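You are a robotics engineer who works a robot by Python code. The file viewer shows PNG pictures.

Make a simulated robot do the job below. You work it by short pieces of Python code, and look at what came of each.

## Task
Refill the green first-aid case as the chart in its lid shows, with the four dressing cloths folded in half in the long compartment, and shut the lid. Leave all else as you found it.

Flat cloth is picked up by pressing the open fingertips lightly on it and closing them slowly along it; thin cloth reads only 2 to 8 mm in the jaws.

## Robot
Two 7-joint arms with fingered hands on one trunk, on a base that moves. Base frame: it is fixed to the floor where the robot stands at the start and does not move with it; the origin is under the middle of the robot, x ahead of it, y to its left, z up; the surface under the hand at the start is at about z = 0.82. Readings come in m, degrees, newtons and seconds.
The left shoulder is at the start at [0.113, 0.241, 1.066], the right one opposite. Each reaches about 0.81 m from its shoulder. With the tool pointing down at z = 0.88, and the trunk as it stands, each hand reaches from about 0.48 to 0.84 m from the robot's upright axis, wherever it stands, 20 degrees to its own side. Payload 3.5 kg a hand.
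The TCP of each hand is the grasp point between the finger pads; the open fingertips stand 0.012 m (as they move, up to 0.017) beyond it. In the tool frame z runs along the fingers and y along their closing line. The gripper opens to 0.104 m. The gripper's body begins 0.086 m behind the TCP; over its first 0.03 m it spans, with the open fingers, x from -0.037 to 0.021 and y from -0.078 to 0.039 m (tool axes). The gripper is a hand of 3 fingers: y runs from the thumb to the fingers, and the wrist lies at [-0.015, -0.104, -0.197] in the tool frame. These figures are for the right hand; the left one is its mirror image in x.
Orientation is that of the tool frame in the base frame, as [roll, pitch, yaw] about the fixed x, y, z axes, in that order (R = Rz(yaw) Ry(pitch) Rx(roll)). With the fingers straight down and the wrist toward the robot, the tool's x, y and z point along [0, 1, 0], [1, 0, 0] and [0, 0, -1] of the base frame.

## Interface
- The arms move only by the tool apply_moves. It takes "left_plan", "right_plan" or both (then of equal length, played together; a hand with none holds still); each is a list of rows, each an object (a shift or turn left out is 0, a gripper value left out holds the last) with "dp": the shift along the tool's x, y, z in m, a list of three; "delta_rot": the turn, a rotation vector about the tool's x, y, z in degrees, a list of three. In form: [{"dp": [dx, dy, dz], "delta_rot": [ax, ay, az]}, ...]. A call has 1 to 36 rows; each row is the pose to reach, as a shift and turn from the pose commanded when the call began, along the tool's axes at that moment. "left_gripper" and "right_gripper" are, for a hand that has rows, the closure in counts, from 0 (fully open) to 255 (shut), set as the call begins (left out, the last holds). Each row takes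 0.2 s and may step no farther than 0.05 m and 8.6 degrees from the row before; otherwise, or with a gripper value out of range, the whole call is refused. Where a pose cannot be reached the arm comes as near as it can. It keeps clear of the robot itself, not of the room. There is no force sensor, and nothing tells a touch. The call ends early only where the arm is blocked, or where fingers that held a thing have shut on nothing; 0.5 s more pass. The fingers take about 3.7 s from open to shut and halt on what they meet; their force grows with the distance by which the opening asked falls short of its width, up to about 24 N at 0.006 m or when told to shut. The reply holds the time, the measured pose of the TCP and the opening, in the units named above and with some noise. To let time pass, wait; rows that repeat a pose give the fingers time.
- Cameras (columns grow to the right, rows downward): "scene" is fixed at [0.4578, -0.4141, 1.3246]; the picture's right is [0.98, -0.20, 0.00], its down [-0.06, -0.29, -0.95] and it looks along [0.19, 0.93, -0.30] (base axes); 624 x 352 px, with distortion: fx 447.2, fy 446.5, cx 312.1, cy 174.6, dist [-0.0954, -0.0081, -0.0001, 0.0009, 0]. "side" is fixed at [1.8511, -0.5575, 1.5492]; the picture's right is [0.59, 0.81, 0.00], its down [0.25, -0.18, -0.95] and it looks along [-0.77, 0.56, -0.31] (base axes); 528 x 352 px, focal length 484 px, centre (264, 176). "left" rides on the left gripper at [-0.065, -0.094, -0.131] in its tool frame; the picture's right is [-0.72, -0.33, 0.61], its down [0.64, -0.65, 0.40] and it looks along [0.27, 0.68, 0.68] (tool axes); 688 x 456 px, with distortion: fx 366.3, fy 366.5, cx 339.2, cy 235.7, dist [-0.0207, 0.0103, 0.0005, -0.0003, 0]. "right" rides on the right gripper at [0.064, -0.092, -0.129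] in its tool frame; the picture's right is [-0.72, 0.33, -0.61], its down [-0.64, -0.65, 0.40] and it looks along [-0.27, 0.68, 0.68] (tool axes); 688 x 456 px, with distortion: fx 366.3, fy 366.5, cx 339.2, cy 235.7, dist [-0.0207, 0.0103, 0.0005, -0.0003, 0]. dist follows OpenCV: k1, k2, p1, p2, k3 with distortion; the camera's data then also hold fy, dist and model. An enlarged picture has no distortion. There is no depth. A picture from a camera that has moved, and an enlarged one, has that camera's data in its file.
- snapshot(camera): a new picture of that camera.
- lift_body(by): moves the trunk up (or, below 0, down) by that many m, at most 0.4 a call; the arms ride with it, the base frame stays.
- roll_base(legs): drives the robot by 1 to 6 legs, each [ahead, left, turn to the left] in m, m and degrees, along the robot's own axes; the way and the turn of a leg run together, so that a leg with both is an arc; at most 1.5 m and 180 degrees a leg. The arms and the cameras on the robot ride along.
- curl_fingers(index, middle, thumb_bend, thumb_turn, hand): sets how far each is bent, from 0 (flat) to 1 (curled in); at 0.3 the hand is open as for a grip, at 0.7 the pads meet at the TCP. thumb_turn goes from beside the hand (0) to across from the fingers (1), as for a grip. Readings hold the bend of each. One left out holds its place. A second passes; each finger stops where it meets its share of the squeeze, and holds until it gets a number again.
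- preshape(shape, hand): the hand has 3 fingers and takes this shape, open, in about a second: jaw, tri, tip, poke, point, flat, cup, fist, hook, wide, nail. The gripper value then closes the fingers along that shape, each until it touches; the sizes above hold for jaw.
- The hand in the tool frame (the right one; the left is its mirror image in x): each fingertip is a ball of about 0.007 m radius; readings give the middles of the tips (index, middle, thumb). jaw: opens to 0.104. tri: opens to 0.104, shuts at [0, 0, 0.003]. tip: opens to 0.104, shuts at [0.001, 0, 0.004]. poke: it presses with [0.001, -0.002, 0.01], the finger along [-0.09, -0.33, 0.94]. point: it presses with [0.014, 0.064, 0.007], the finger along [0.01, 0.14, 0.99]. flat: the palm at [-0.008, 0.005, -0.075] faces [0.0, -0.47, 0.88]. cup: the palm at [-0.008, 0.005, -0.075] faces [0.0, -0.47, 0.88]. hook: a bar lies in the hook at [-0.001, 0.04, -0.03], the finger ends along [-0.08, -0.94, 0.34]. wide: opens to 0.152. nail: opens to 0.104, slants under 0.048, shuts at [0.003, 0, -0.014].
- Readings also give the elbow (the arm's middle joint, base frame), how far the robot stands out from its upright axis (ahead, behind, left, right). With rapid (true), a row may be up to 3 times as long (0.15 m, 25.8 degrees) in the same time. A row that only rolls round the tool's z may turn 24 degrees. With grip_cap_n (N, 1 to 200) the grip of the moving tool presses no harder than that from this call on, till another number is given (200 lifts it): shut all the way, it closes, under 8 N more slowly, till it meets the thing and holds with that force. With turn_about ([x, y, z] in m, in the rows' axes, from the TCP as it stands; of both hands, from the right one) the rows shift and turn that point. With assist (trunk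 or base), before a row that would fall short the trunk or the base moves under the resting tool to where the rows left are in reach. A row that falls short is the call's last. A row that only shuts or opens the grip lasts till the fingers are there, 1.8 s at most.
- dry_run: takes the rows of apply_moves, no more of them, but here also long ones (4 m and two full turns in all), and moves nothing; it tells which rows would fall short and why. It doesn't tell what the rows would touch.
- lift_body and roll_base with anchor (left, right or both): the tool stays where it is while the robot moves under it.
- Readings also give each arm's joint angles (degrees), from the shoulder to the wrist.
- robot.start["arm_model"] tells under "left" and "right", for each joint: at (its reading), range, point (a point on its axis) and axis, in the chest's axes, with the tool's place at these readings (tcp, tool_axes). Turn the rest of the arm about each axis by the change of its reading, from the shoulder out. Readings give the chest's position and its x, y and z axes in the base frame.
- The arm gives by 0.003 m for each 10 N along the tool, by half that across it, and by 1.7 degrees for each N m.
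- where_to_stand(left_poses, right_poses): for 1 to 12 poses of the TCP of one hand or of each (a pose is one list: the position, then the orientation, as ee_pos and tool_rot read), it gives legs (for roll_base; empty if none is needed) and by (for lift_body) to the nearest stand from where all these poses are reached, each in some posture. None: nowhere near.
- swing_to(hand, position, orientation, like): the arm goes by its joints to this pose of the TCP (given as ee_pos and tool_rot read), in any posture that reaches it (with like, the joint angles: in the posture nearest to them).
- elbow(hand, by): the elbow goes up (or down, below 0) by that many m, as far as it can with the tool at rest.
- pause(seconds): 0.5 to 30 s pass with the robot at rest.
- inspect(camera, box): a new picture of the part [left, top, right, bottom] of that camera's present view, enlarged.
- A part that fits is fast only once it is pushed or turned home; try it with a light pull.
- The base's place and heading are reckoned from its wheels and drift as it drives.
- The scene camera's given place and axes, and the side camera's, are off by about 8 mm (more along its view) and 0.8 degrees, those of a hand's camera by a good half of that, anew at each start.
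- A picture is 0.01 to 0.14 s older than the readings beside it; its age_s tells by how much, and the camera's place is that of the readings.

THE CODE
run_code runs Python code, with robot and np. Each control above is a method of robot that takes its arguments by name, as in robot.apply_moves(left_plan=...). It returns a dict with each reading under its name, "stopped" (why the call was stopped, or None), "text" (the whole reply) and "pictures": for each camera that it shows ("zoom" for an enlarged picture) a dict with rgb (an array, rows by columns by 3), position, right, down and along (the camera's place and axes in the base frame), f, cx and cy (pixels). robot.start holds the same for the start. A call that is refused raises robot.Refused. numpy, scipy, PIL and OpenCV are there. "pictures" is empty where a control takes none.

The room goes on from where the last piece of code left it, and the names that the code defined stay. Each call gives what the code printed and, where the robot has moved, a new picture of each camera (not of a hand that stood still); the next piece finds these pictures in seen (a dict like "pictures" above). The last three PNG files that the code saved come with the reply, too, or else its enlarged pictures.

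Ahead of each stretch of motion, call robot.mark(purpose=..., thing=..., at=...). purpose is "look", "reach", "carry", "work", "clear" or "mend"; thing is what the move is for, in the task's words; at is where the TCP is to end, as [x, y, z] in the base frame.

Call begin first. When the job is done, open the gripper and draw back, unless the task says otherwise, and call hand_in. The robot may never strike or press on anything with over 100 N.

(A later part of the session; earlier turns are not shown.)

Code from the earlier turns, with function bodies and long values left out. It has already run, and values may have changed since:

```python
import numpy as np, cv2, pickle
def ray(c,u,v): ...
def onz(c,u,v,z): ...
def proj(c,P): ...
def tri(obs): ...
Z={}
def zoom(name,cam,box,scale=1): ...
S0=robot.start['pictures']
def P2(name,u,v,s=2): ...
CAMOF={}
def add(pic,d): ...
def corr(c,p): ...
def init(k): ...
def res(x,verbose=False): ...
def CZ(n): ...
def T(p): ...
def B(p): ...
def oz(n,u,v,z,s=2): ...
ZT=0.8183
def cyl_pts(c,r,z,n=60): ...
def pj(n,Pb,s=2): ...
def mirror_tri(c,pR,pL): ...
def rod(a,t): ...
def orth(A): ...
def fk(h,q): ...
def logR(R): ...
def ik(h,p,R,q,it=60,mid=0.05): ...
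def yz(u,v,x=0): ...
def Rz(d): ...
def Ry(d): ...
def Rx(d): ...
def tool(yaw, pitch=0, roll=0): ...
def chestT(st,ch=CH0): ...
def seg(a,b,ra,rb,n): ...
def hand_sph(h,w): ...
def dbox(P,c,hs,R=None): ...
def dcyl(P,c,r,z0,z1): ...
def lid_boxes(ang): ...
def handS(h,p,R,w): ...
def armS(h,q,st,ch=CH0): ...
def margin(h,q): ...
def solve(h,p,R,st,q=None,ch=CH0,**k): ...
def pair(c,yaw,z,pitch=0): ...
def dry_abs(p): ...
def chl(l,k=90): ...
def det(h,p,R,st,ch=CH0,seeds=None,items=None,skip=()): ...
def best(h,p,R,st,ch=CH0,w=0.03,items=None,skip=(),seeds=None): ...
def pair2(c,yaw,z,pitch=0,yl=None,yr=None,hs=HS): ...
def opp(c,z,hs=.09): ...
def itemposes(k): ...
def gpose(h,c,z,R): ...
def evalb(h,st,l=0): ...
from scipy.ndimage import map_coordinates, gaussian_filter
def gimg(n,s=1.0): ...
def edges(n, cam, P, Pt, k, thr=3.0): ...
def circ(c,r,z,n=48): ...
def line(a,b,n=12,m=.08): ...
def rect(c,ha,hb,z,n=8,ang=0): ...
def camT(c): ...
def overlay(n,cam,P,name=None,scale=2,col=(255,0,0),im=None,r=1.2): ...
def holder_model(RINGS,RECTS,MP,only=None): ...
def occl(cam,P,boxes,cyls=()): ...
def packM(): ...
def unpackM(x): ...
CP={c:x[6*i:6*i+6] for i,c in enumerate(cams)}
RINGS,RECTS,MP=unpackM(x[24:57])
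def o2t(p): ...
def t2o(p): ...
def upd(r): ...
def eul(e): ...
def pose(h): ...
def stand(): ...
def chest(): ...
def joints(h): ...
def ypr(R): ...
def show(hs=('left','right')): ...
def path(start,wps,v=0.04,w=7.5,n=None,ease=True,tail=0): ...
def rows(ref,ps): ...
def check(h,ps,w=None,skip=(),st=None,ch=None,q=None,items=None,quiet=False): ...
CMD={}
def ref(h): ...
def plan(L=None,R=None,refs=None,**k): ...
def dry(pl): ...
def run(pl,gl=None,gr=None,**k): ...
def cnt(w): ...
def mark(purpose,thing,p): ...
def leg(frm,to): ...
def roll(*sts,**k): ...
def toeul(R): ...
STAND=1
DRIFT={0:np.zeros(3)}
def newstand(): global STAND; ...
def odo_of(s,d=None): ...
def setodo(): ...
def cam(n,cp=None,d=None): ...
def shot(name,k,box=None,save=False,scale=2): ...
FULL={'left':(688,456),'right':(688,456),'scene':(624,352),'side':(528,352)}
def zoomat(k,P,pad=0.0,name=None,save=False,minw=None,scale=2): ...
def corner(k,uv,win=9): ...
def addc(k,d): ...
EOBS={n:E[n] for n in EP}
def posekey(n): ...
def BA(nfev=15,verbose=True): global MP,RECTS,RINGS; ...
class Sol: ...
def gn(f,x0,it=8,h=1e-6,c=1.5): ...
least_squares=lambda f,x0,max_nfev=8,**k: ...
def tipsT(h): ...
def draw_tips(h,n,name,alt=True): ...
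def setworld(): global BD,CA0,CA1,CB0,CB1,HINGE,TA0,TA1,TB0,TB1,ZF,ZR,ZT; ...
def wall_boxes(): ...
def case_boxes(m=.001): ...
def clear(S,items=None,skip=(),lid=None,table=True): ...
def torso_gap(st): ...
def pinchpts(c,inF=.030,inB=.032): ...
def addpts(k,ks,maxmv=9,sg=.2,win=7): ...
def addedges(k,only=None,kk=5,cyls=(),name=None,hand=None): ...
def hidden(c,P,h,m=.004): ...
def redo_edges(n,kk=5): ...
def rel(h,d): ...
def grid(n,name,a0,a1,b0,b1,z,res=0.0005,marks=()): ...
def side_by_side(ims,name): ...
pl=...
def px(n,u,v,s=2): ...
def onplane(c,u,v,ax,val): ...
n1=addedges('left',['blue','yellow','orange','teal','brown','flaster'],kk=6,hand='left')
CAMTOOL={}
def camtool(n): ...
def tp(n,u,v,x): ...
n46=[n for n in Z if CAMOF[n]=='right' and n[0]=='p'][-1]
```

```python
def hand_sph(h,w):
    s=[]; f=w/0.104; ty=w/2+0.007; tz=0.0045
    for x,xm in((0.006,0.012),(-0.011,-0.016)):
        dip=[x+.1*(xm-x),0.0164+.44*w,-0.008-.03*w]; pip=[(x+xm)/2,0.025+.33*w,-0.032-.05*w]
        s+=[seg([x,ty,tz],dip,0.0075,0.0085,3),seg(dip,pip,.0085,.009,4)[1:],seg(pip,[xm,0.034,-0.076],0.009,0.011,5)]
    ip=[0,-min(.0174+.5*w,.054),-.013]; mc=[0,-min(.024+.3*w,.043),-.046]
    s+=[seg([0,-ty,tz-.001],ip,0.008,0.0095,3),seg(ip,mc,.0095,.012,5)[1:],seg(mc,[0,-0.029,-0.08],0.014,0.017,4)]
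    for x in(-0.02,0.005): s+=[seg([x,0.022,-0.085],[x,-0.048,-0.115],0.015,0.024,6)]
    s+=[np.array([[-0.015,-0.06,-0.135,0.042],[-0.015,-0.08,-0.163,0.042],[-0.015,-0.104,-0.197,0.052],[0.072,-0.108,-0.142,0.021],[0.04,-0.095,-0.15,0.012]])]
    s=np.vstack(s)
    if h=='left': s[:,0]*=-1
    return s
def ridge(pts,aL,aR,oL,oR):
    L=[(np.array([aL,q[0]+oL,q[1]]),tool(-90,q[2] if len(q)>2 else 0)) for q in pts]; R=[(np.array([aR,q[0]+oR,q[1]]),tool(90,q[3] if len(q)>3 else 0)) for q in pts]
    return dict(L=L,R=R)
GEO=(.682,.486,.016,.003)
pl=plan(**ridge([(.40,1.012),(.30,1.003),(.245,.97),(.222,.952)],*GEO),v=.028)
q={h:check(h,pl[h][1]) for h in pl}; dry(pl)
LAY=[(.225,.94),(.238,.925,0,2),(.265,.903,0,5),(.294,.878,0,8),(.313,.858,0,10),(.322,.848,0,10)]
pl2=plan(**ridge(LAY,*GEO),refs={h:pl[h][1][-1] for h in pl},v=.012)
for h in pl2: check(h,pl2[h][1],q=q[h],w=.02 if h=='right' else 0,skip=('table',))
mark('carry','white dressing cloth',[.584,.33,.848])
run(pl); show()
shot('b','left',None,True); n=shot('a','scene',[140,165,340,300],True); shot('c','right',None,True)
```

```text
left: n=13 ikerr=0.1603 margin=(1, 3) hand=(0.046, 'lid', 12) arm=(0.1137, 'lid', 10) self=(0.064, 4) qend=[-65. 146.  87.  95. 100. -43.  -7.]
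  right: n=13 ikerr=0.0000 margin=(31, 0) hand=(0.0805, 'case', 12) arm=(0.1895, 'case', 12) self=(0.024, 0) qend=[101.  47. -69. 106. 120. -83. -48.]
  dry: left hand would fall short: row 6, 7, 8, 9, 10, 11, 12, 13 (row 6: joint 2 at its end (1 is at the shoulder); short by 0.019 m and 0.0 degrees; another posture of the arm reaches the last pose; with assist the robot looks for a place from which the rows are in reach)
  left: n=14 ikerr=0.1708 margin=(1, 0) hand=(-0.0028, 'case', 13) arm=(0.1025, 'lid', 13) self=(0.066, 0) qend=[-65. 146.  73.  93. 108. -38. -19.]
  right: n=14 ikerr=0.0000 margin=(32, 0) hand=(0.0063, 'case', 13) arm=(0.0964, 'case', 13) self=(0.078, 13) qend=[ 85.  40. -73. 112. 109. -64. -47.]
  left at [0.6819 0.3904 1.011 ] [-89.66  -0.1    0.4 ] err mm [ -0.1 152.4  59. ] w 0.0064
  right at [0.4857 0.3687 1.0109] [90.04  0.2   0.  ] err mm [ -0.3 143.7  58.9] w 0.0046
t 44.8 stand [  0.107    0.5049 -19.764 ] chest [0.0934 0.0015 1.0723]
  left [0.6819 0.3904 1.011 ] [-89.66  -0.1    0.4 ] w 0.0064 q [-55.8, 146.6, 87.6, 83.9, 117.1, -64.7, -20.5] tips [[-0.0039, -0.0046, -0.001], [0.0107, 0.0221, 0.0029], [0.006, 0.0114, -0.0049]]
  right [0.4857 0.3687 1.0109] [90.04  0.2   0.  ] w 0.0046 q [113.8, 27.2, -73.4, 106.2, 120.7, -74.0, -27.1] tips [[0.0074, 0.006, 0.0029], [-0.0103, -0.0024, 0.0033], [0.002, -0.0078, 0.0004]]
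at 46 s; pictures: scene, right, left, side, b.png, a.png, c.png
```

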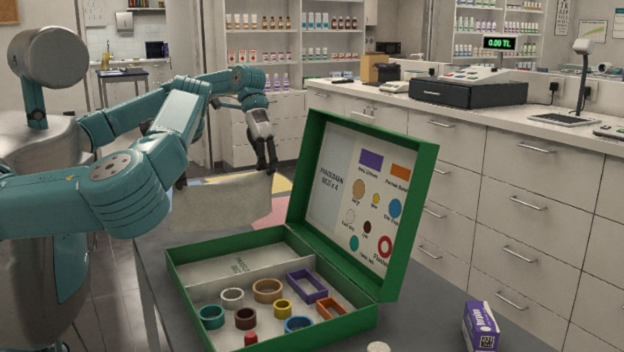

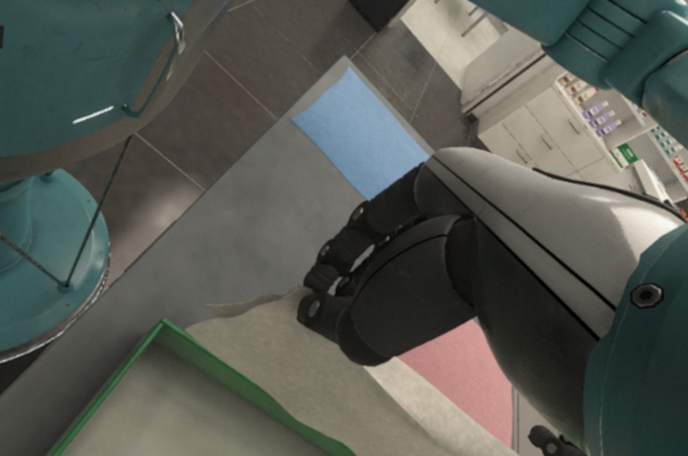

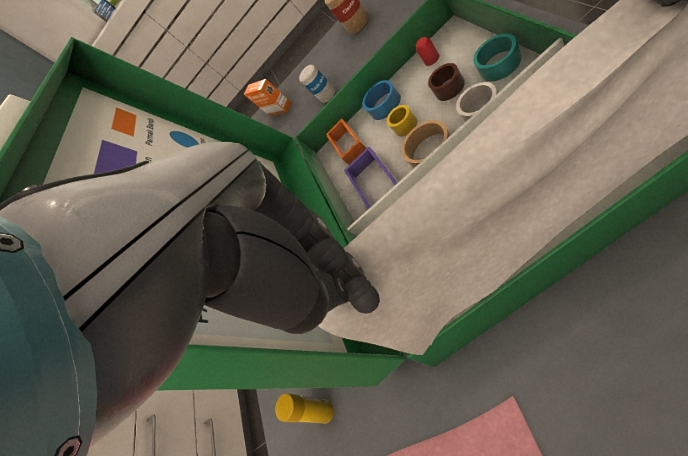

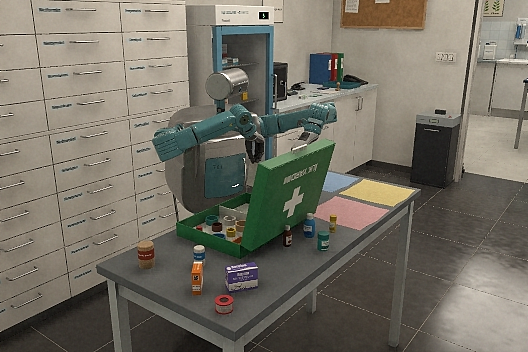

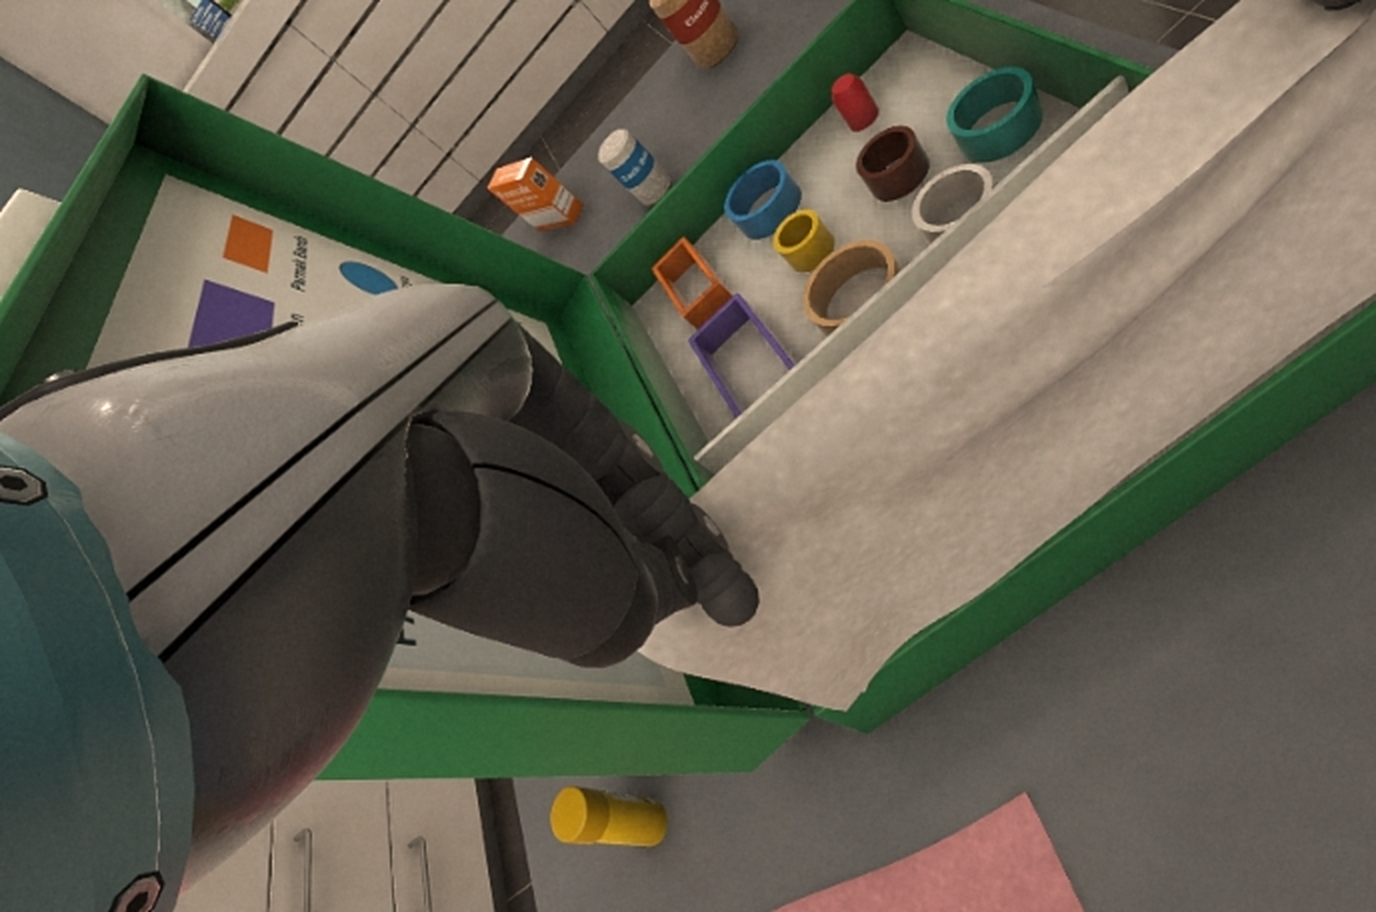

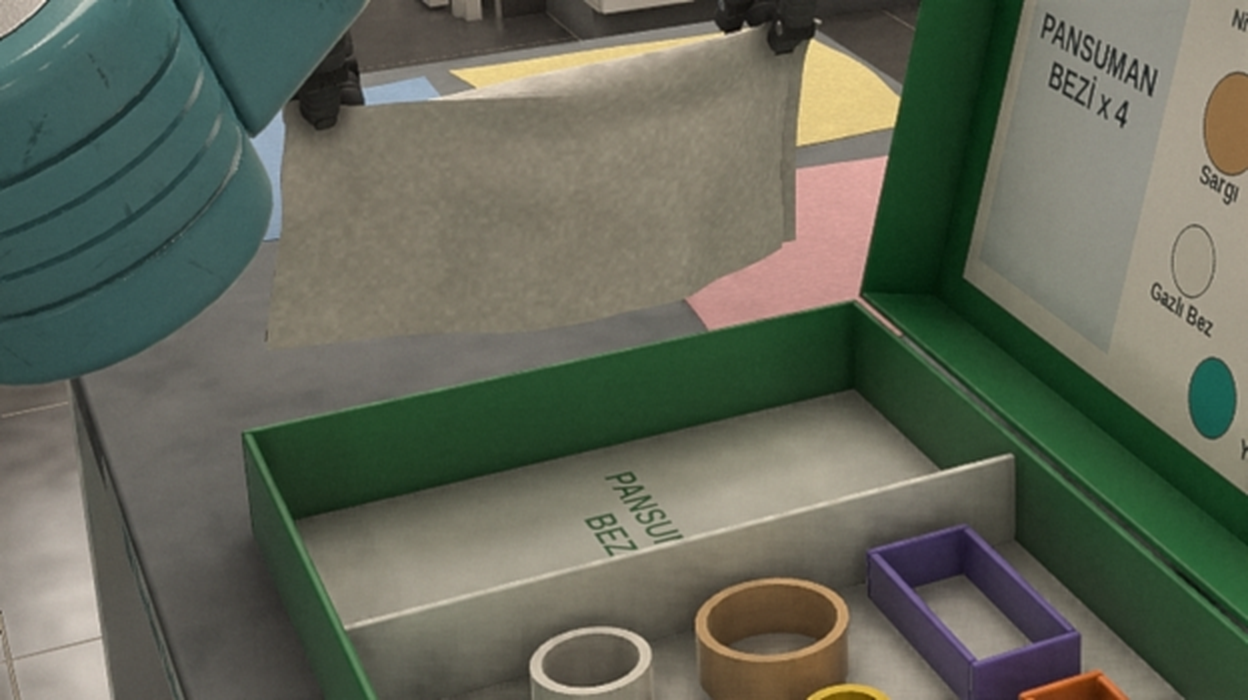

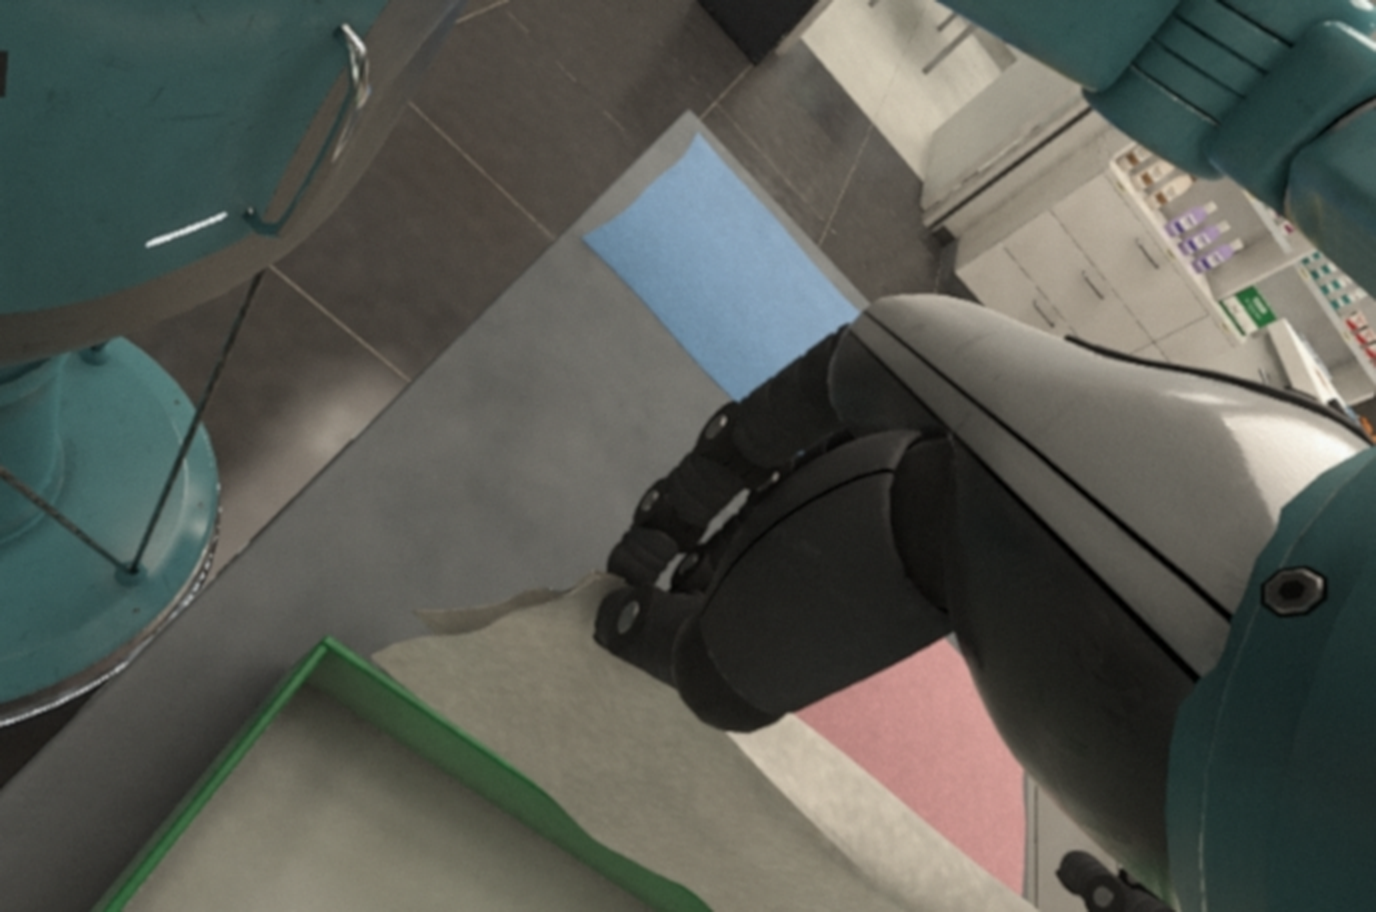

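```python
CMD.clear()
def dry(pl):
    t=robot.dry_run(**{h+'_plan':rows(*v) for h,v in pl.items()})['text']; t=' | '.join(l for l in t.split('\n') if 'fingertips' not in l); print('  dry:',t); return 'short' not in t
_run0=run
def run(pl,gl=None,gr=None,force=False,**k):
    if not force and not dry(pl): raise RuntimeError('not in reach')
    return _run0(pl,gl,gr,**k)
def ride(st0,st1,P):
    R=Rz(st1[2]-st0[2]); return (R@(P[0]-np.r_[st0[:2],0])+np.r_[st1[:2],0],R@P[1])
s0=stand()
for st in((.11,.38,-20),(.11,.35,-20),(.11,.32,-20),(.12,.42,-28),(.12,.40,-26),(.13,.47,-36)):
    rf={h:ride(s0,st,pose(h)) for h in('left','right')}; print(st,torso_gap(st),rf['left'][0],rf['right'][0])
    pl=plan(**ridge([(.245,.975),(.222,.952)]+LAY,*GEO),refs=rf,v=.02)
    for h in pl: check(h,pl[h][1],st=st,skip=('table',))
```

```text
(0.11, 0.38, -20) 0.078 [0.6844 0.2632 1.011 ] [0.4881 0.2422 1.0109]
  left: n=13 ikerr=0.0119 margin=(1, 0) hand=(-0.0053, 'case', 12) arm=(0.0452, 'lid', 7) self=(0.065, 0) qend=[-63. 132.  70.  99. 114. -44. -30.]
  right: n=13 ikerr=0.0000 margin=(31, 5) hand=(0.0121, 'case', 12) arm=(0.0913, 'case', 12) self=(0.052, 12) qend=[ 91.  22. -83. 111.  98. -53. -27.]
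(0.11, 0.35, -20) 0.078 [0.6844 0.2332 1.011 ] [0.4881 0.2122 1.0109]
  left: n=14 ikerr=0.0000 margin=(2, 0) hand=(-0.0053, 'case', 13) arm=(0.0453, 'lid', 8) self=(0.067, 0) qend=[-59. 128.  64. 102. 118. -43. -35.]
  right: n=14 ikerr=0.0000 margin=(32, 6) hand=(0.0121, 'case', 13) arm=(0.0901, 'case', 13) self=(0.044, 13) qend=[ 92.  17. -84. 109.  96. -52. -23.]
(0.11, 0.32, -20) 0.078 [0.6844 0.2032 1.011 ] [0.4881 0.1822 1.0109]
  left: n=15 ikerr=0.0000 margin=(2, 0) hand=(-0.0053, 'case', 14) arm=(0.0452, 'lid', 9) self=(0.067, 0) qend=[-58. 123.  63. 103. 119. -44. -39.]
  right: n=15 ikerr=0.0000 margin=(33, 7) hand=(0.0121, 'case', 14) arm=(0.0912, 'case', 14) self=(0.036, 14) qend=[ 93.  11. -86. 107.  93. -50. -20.]
(0.12, 0.42, -28) 0.057 [0.6726 0.2244 1.011 ] [0.4752 0.231  1.0109]
  left: n=14 ikerr=0.0000 margin=(2, 0) hand=(-0.0053, 'case', 13) arm=(0.0452, 'lid', 8) self=(0.067, 0) qend=[-56. 125.  61. 107. 110. -39. -21.]
  right: n=14 ikerr=0.0000 margin=(37, 9) hand=(0.0121, 'case', 13) arm=(0.0947, 'case', 13) self=(0.045, 13) qend=[ 90.  17. -81. 106. 104. -58. -37.]
(0.12, 0.4, -26) 0.059 [0.6791 0.2238 1.011 ] [0.4816 0.2235 1.0109]
  left: n=14 ikerr=0.0000 margin=(2, 0) hand=(-0.0053, 'case', 13) arm=(0.0452, 'lid', 8) self=(0.067, 0) qend=[-56. 125.  61. 107. 111. -39. -24.]
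  right: n=14 ikerr=0.0000 margin=(35, 7) hand=(0.0121, 'case', 13) arm=(0.0928, 'case', 13) self=(0.045, 13) qend=[ 90.  17. -82. 107. 101. -56. -33.]
(0.13, 0.47, -36) 0.039 [0.65   0.1994 1.011 ] [0.4555 0.2334 1.0109]
  left: n=15 ikerr=0.0000 margin=(3, 0) hand=(-0.0053, 'case', 14) arm=(0.0451, 'lid', 9) self=(0.067, 0) qend=[-52. 120.  56. 113. 102. -37.  -9.]
  right: n=15 ikerr=0.0000 margin=(33, 4) hand=(0.0121, 'case', 14) arm=(0.0976, 'case', 14) self=(0.039, 14) qend=[ 89.  13. -79.  98. 109. -65. -48.]
at 46 s; pictures: none, as the robot has not moved
```

```python
mark('carry','white dressing cloth',[.584,.24,1.01])
roll((.12,.407,-25)); newstand(); show()
def reg(k,only=None,cyls=(),hand=None,kks=(14,7,3),name=None,keep=True):
    # drift of the present stand from the holders' rims
    P,Pt=holder_model(RINGS,RECTS,MP); Q=holder_model(RINGS,RECTS,MP,only)[0]; f=shot('full_'+k,k); c=cam(f); uv=proj(c,Q); W,H=FULL[k]
    vis=lambda c,P:occl(c,P,case_boxes(),cyls)&~hidden(c,P,hand or k)
    ins=(uv[:,0]>0)&(uv[:,0]<W)&(uv[:,1]>0)&(uv[:,1]<H)&(((Q-c['position'])@c['along'])>.03)&vis(c,Q)
    n=zoomat(k,Q[ins],10); sel=(np.abs(P[:,None,:]-Q[None]).sum(2).min(1)<1e-9)&vis(cam(n),P)
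    d0=DRIFT[STAND].copy(); im=gimg(n,1.5); G=np.sqrt(sum(np.gradient(im[...,i],axis=a)**2 for i in range(3) for a in(0,1))); G=np.minimum(G,np.percentile(G,93))
    bestd=(-1,d0)
    for da in np.arange(-.012,.0121,.001):
        for db in np.arange(-.012,.0121,.001):
            uv=proj(cam(n,None,d0+[da,db,0]),P[sel]); s=map_coordinates(G,[uv[:,1],uv[:,0]],order=1).mean()
            if s>bestd[0]: bestd=(s,d0+[da,db,0])
    d=bestd[1]; d1=d.copy()
    for kk in(5,3,3):
        ok,uv,nr=edges(n,cam(n,None,d),P,Pt,kk); ok&=sel
        s=gn(lambda x:np.r_[((proj(cam(n,None,x),P[ok])-uv[ok])*nr[ok]).sum(1)/.7,(x-d1)/[.01,.01,.01]],d); d=s.x
    DRIFT[STAND]=d; setodo(); print(n,k,ok.sum(),'drift change mm/deg',((d-d0)*[1e3,1e3,57.3]).round(2),'med px',(np.median(np.abs(s.fun))*.7).round(2))
    if keep: EOBS[n]=(ok,uv[ok],nr[ok])
    if name: overlay(n,cam(n),P[ok],name)
    return n
reg('left',['blue','yellow','orange','teal','brown','flaster'],name='o.png'); show()
shot('a','scene',[140,165,340,300],True); shot('c','right',None,True)
```

```text
[[0.0493, -0.0856, -5.24]] -> [  0.1205   0.4071 -25.064 ]
t 47.9 stand [  0.1205   0.4071 -25.064 ] chest [0.0933 0.0015 1.0722]
  left [0.6825 0.2403 1.0105] [-94.96  -0.1   -0.1 ] w 0.0064 q [-55.9, 146.7, 87.5, 83.5, 117.6, -64.9, -20.8] tips [[-0.0034, -0.0061, -0.0006], [0.0107, 0.0221, 0.0029], [0.006, 0.0114, -0.0049]]
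  right [0.4853 0.2372 1.0104] [84.74 -0.    0.1 ] w 0.0046 q [113.8, 27.0, -73.5, 106.1, 120.6, -74.1, -27.1] tips [[0.0074, 0.006, 0.0029], [-0.0097, -0.0039, 0.003], [0.002, -0.0078, 0.0004]]
p26 left 164 drift change mm/deg [ 0.18  0.36 -0.2 ] med px 0.14
t 47.9 stand [  0.1206   0.4075 -25.262 ] chest [0.0933 0.0015 1.0722]
  left [0.6821 0.2388 1.0105] [-95.16  -0.1   -0.1 ] w 0.0064 q [-55.9, 146.7, 87.5, 83.5, 117.6, -64.9, -20.8] tips [[-0.0034, -0.0061, -0.0006], [0.0107, 0.0221, 0.0029], [0.006, 0.0114, -0.0049]]
  right [0.4849 0.2363 1.0104] [84.54  0.    0.1 ] w 0.0046 q [113.8, 27.0, -73.5, 106.1, 120.6, -74.1, -27.1] tips [[0.0074, 0.006, 0.0029], [-0.0097, -0.0039, 0.003], [0.002, -0.0078, 0.0004]]
at 50 s; pictures: scene, right, left, side, o.png, a.png, c.png
```

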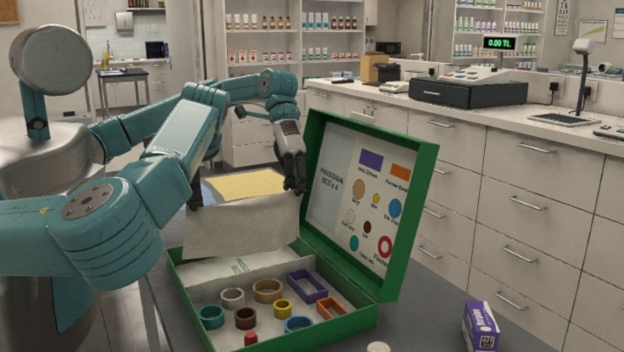

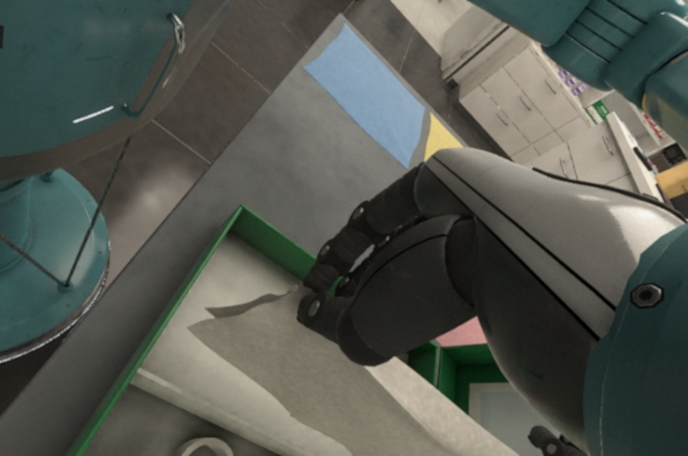

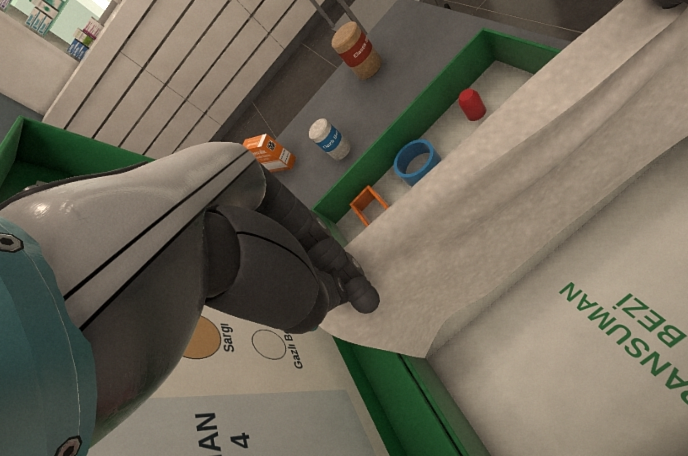

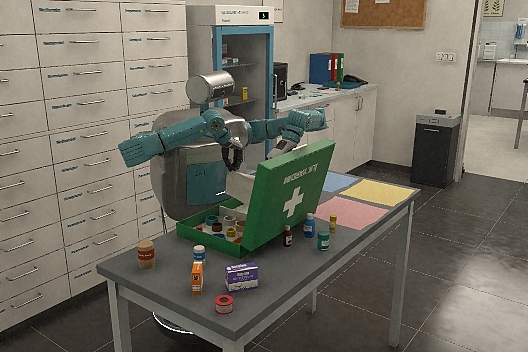

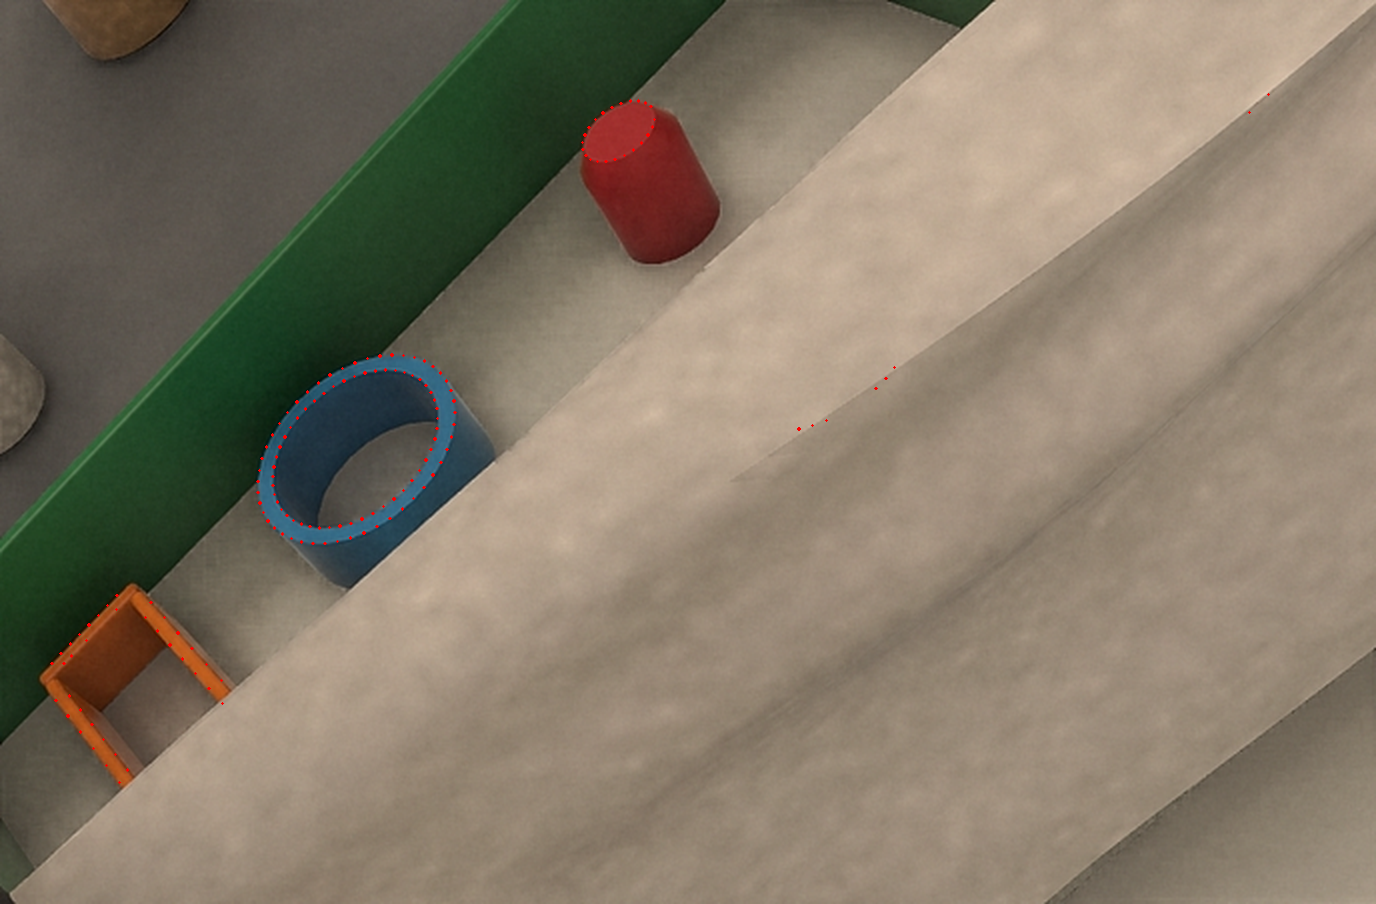

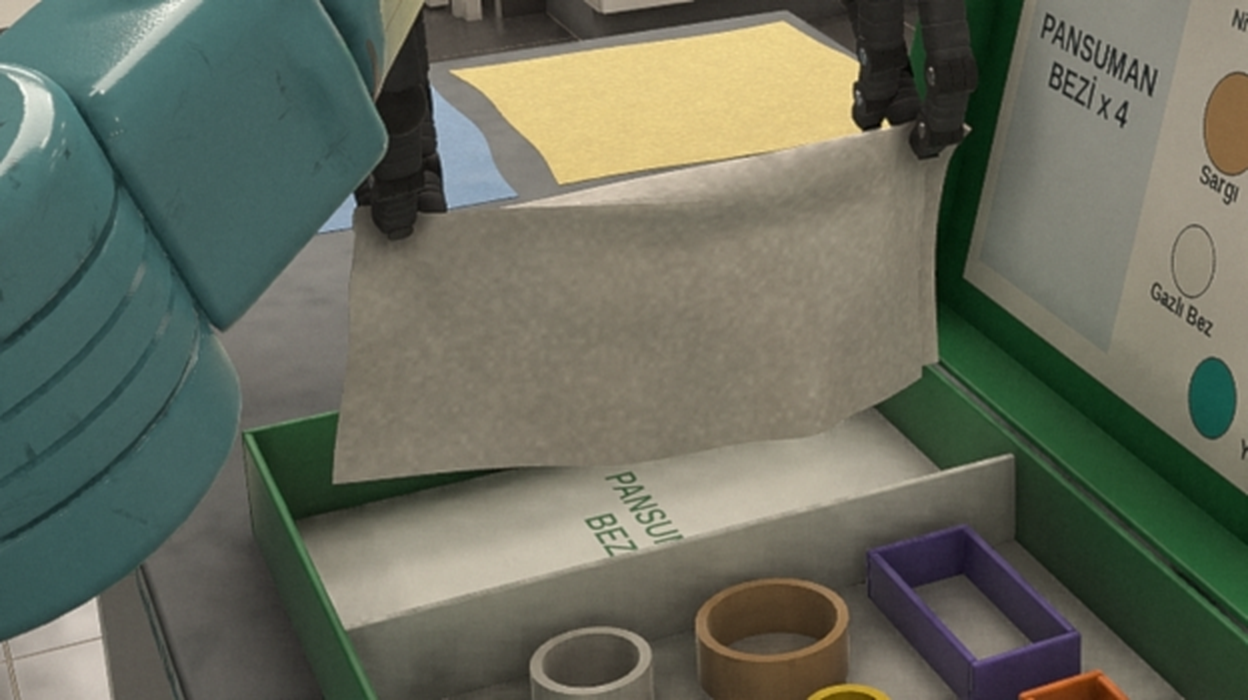

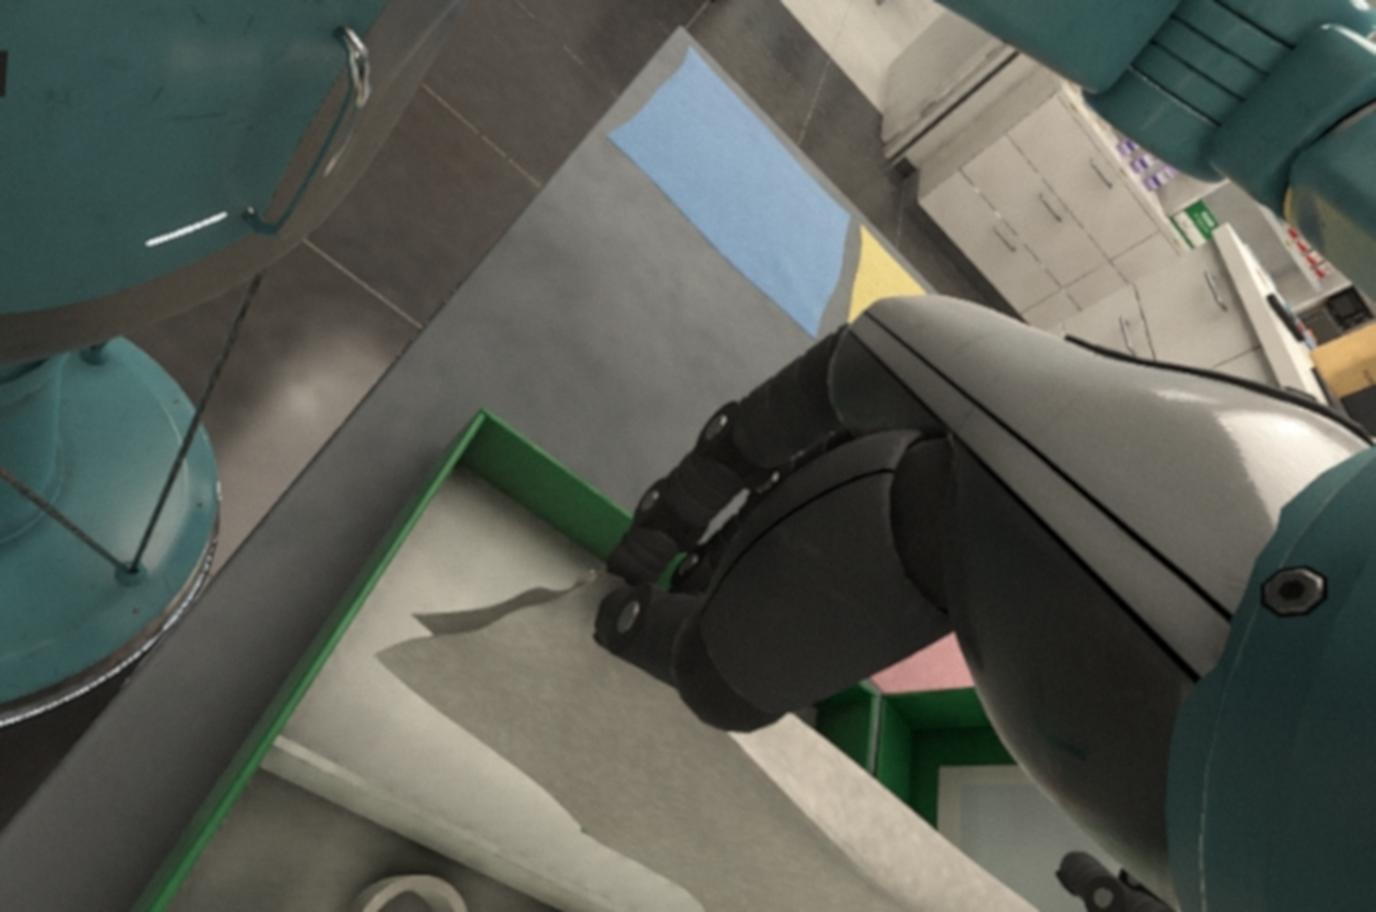

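```python
print('near right layer',tri([px('c',376,655),px('a',333,483)]), 'far',tri([px('a',939,362),(cam(shot('full_left','left')),427,357)]))
GEO=(.683,.487,.016,.003)
pl=plan(**ridge([(.234,.985),(.226,.956),(.227,.942),(.24,.925,0,2),(.265,.903,0,5)],*GEO),v=.014)
for h in pl: check(h,pl[h][1])
mark('work','white dressing cloth',[.585,.33,.848])
run(pl)
shot('b','left',None,True); n=shot('a','scene',[150,195,340,320],True); shot('c','right',None,True)
```

```text
near right layer (array([0.4498, 0.2283, 0.907 ]), [0.0006, 0.0006]) far (array([0.7019, 0.2358, 0.8945]), [0.0014, 0.0014])
  left: n=11 ikerr=0.0000 margin=(2, 0) hand=(0.0306, 'lid', 10) arm=(0.0441, 'lid', 9) self=(0.066, 0) qend=[-56. 137.  70.  99. 113. -45. -17.]
  right: n=11 ikerr=0.0000 margin=(34, 9) hand=(0.0435, 'case', 10) arm=(0.1436, 'case', 10) self=(0.055, 1) qend=[ 98.  25. -77. 110. 110. -66. -35.]
  dry: every row is in reach
  left at [0.683  0.2802 0.9025] [-90.06  -0.1   -0.1 ] err mm [-0.  -0.8 -0.5] w 0.0064
  right at [0.4878 0.2674 0.903 ] [90.14  5.1   0.2 ] err mm [ 0.8 -0.6  0. ] w 0.0046
at 57 s; pictures: scene, right, left, side, b.png, a.png, c.png
```

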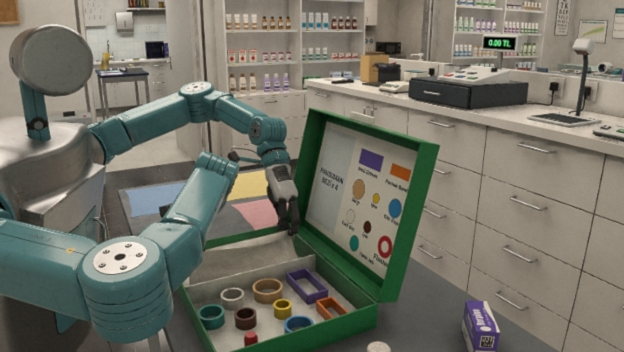

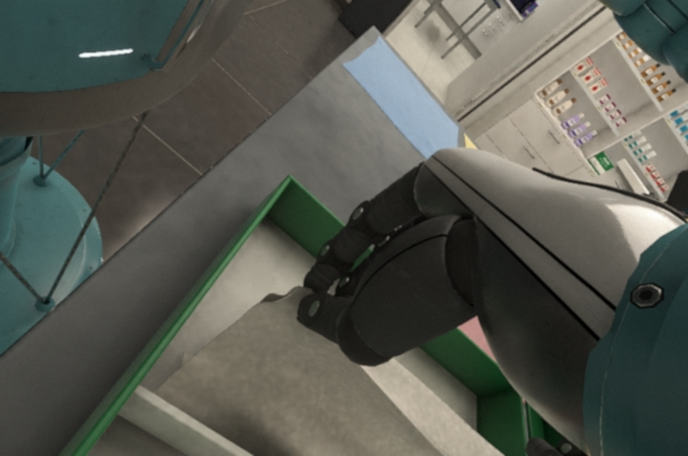

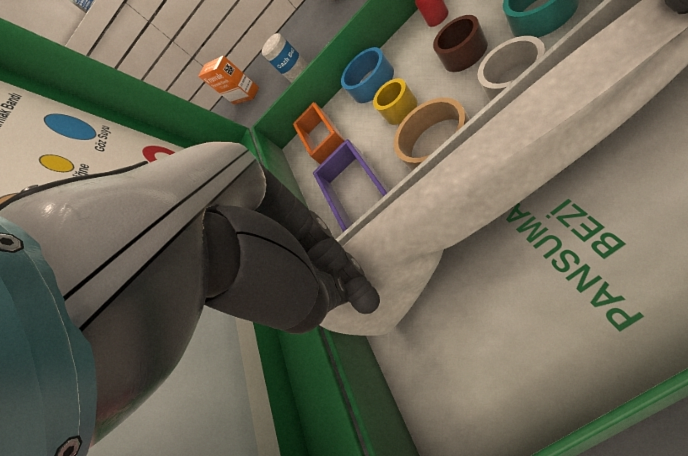

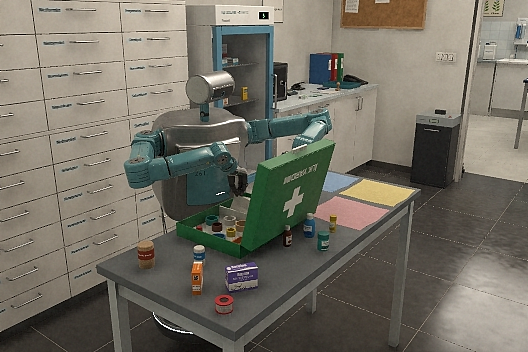

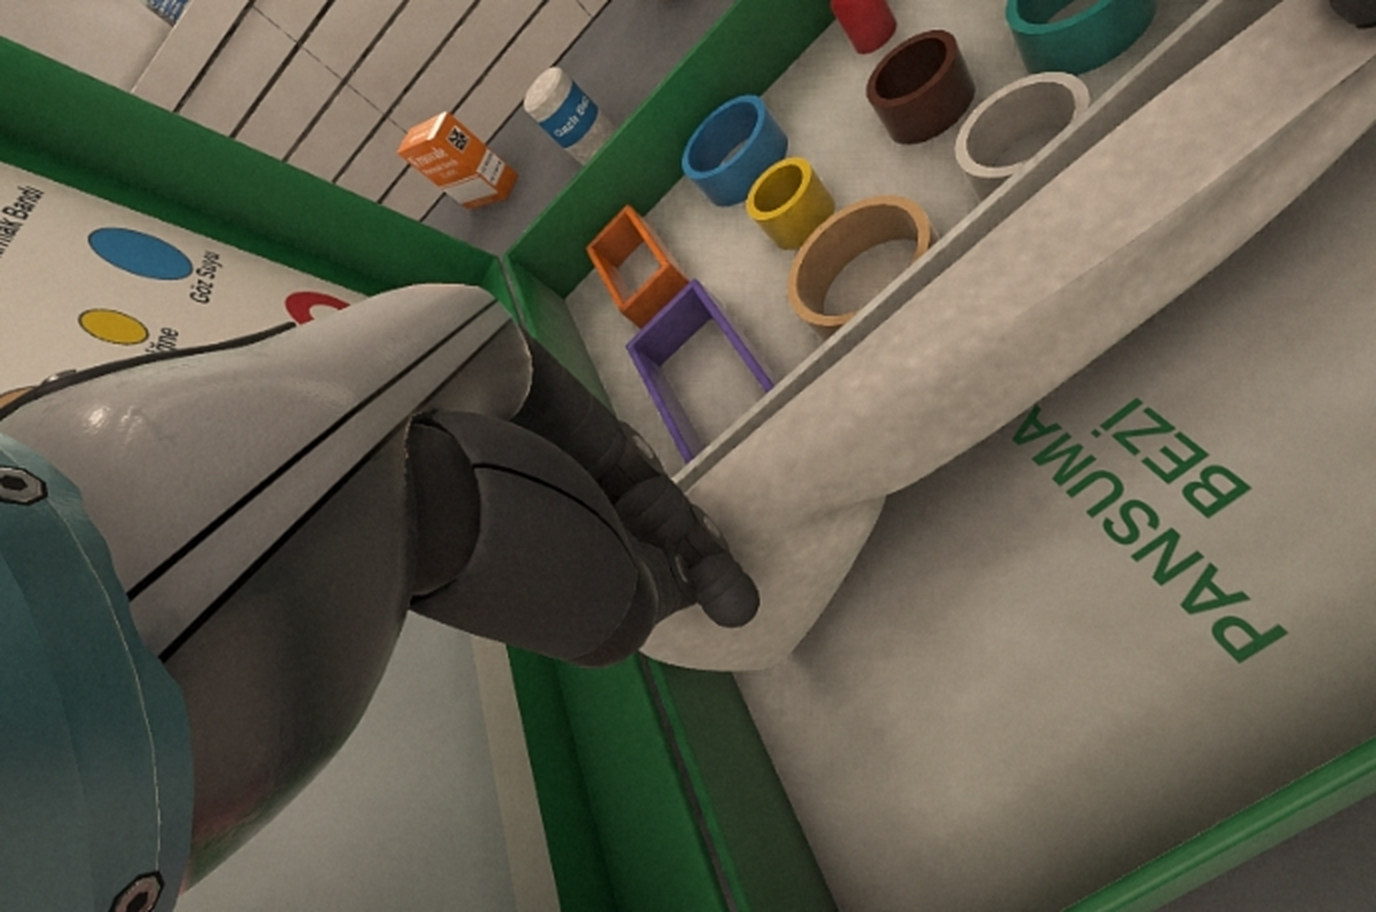

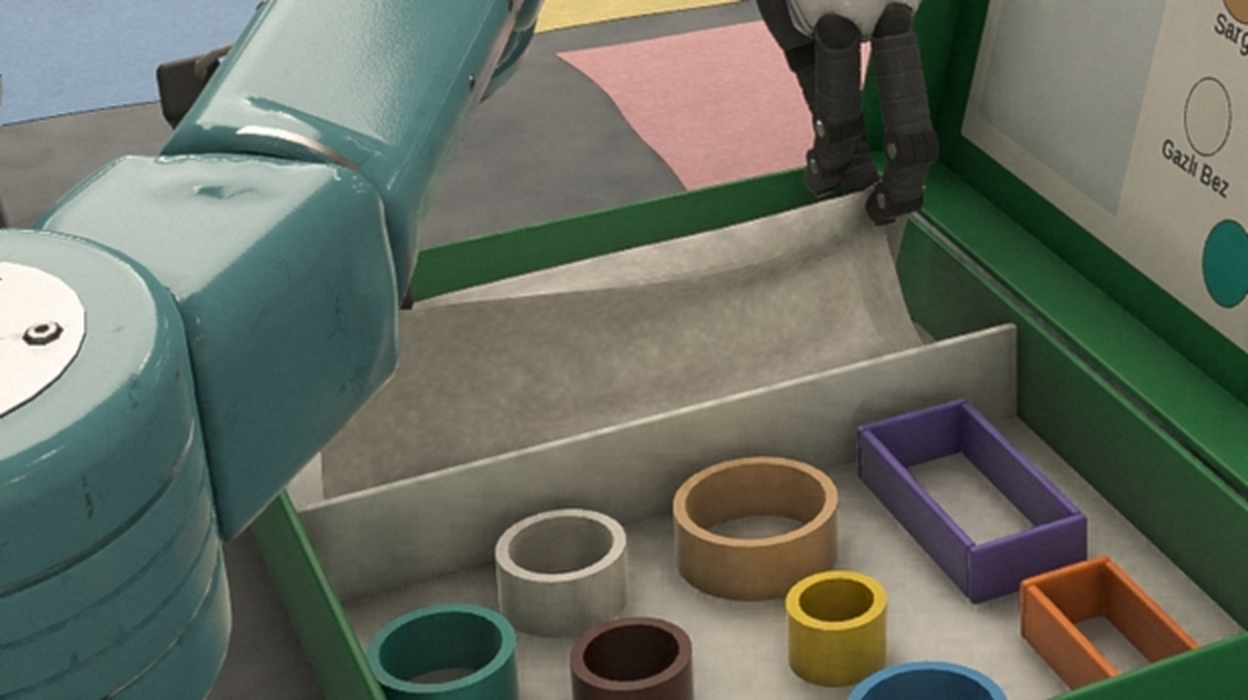

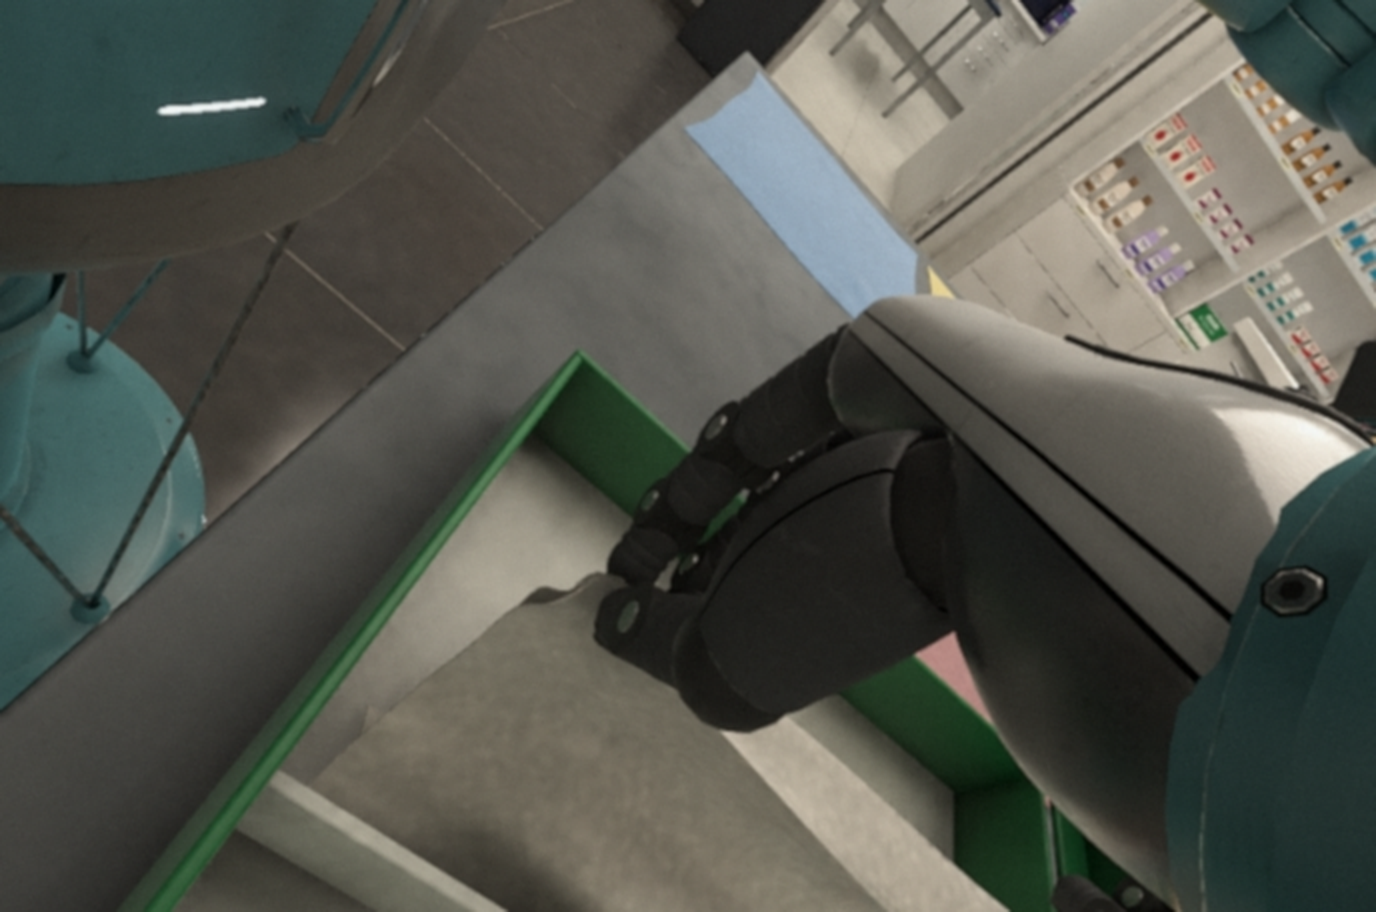

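```python
pl=plan(**ridge([(.295,.879,0,8),(.316,.86,0,11),(.326,.849,0,12)],*GEO),v=.012)
for h in pl: check(h,pl[h][1],w=0.0)
run(pl)
shot('b','left',None,True); n=shot('a','scene',[150,195,340,320],True); shot('c','right',None,True)
```

```text
left: n=9 ikerr=0.0000 margin=(10, 0) hand=(-0.0054, 'case', 8) arm=(0.0438, 'lid', 0) self=(0.079, 0) qend=[-54. 128.  58. 106. 114. -37. -25.]
  right: n=9 ikerr=0.0000 margin=(34, 1) hand=(0.0107, 'case', 8) arm=(0.0897, 'case', 8) self=(0.049, 8) qend=[ 89.  20. -82. 109. 103. -55. -35.]
  dry: every row is in reach
  left at [0.6825 0.3422 0.8492] [-90.06  -0.2    0.  ] err mm [-0.5  0.2  0.2] w 0.0064
  right at [0.4866 0.3291 0.8489] [89.94 12.    0.  ] err mm [-0.4  0.1 -0.1] w 0.0046
at 65 s; pictures: scene, right, left, side, b.png, a.png, c.png
```

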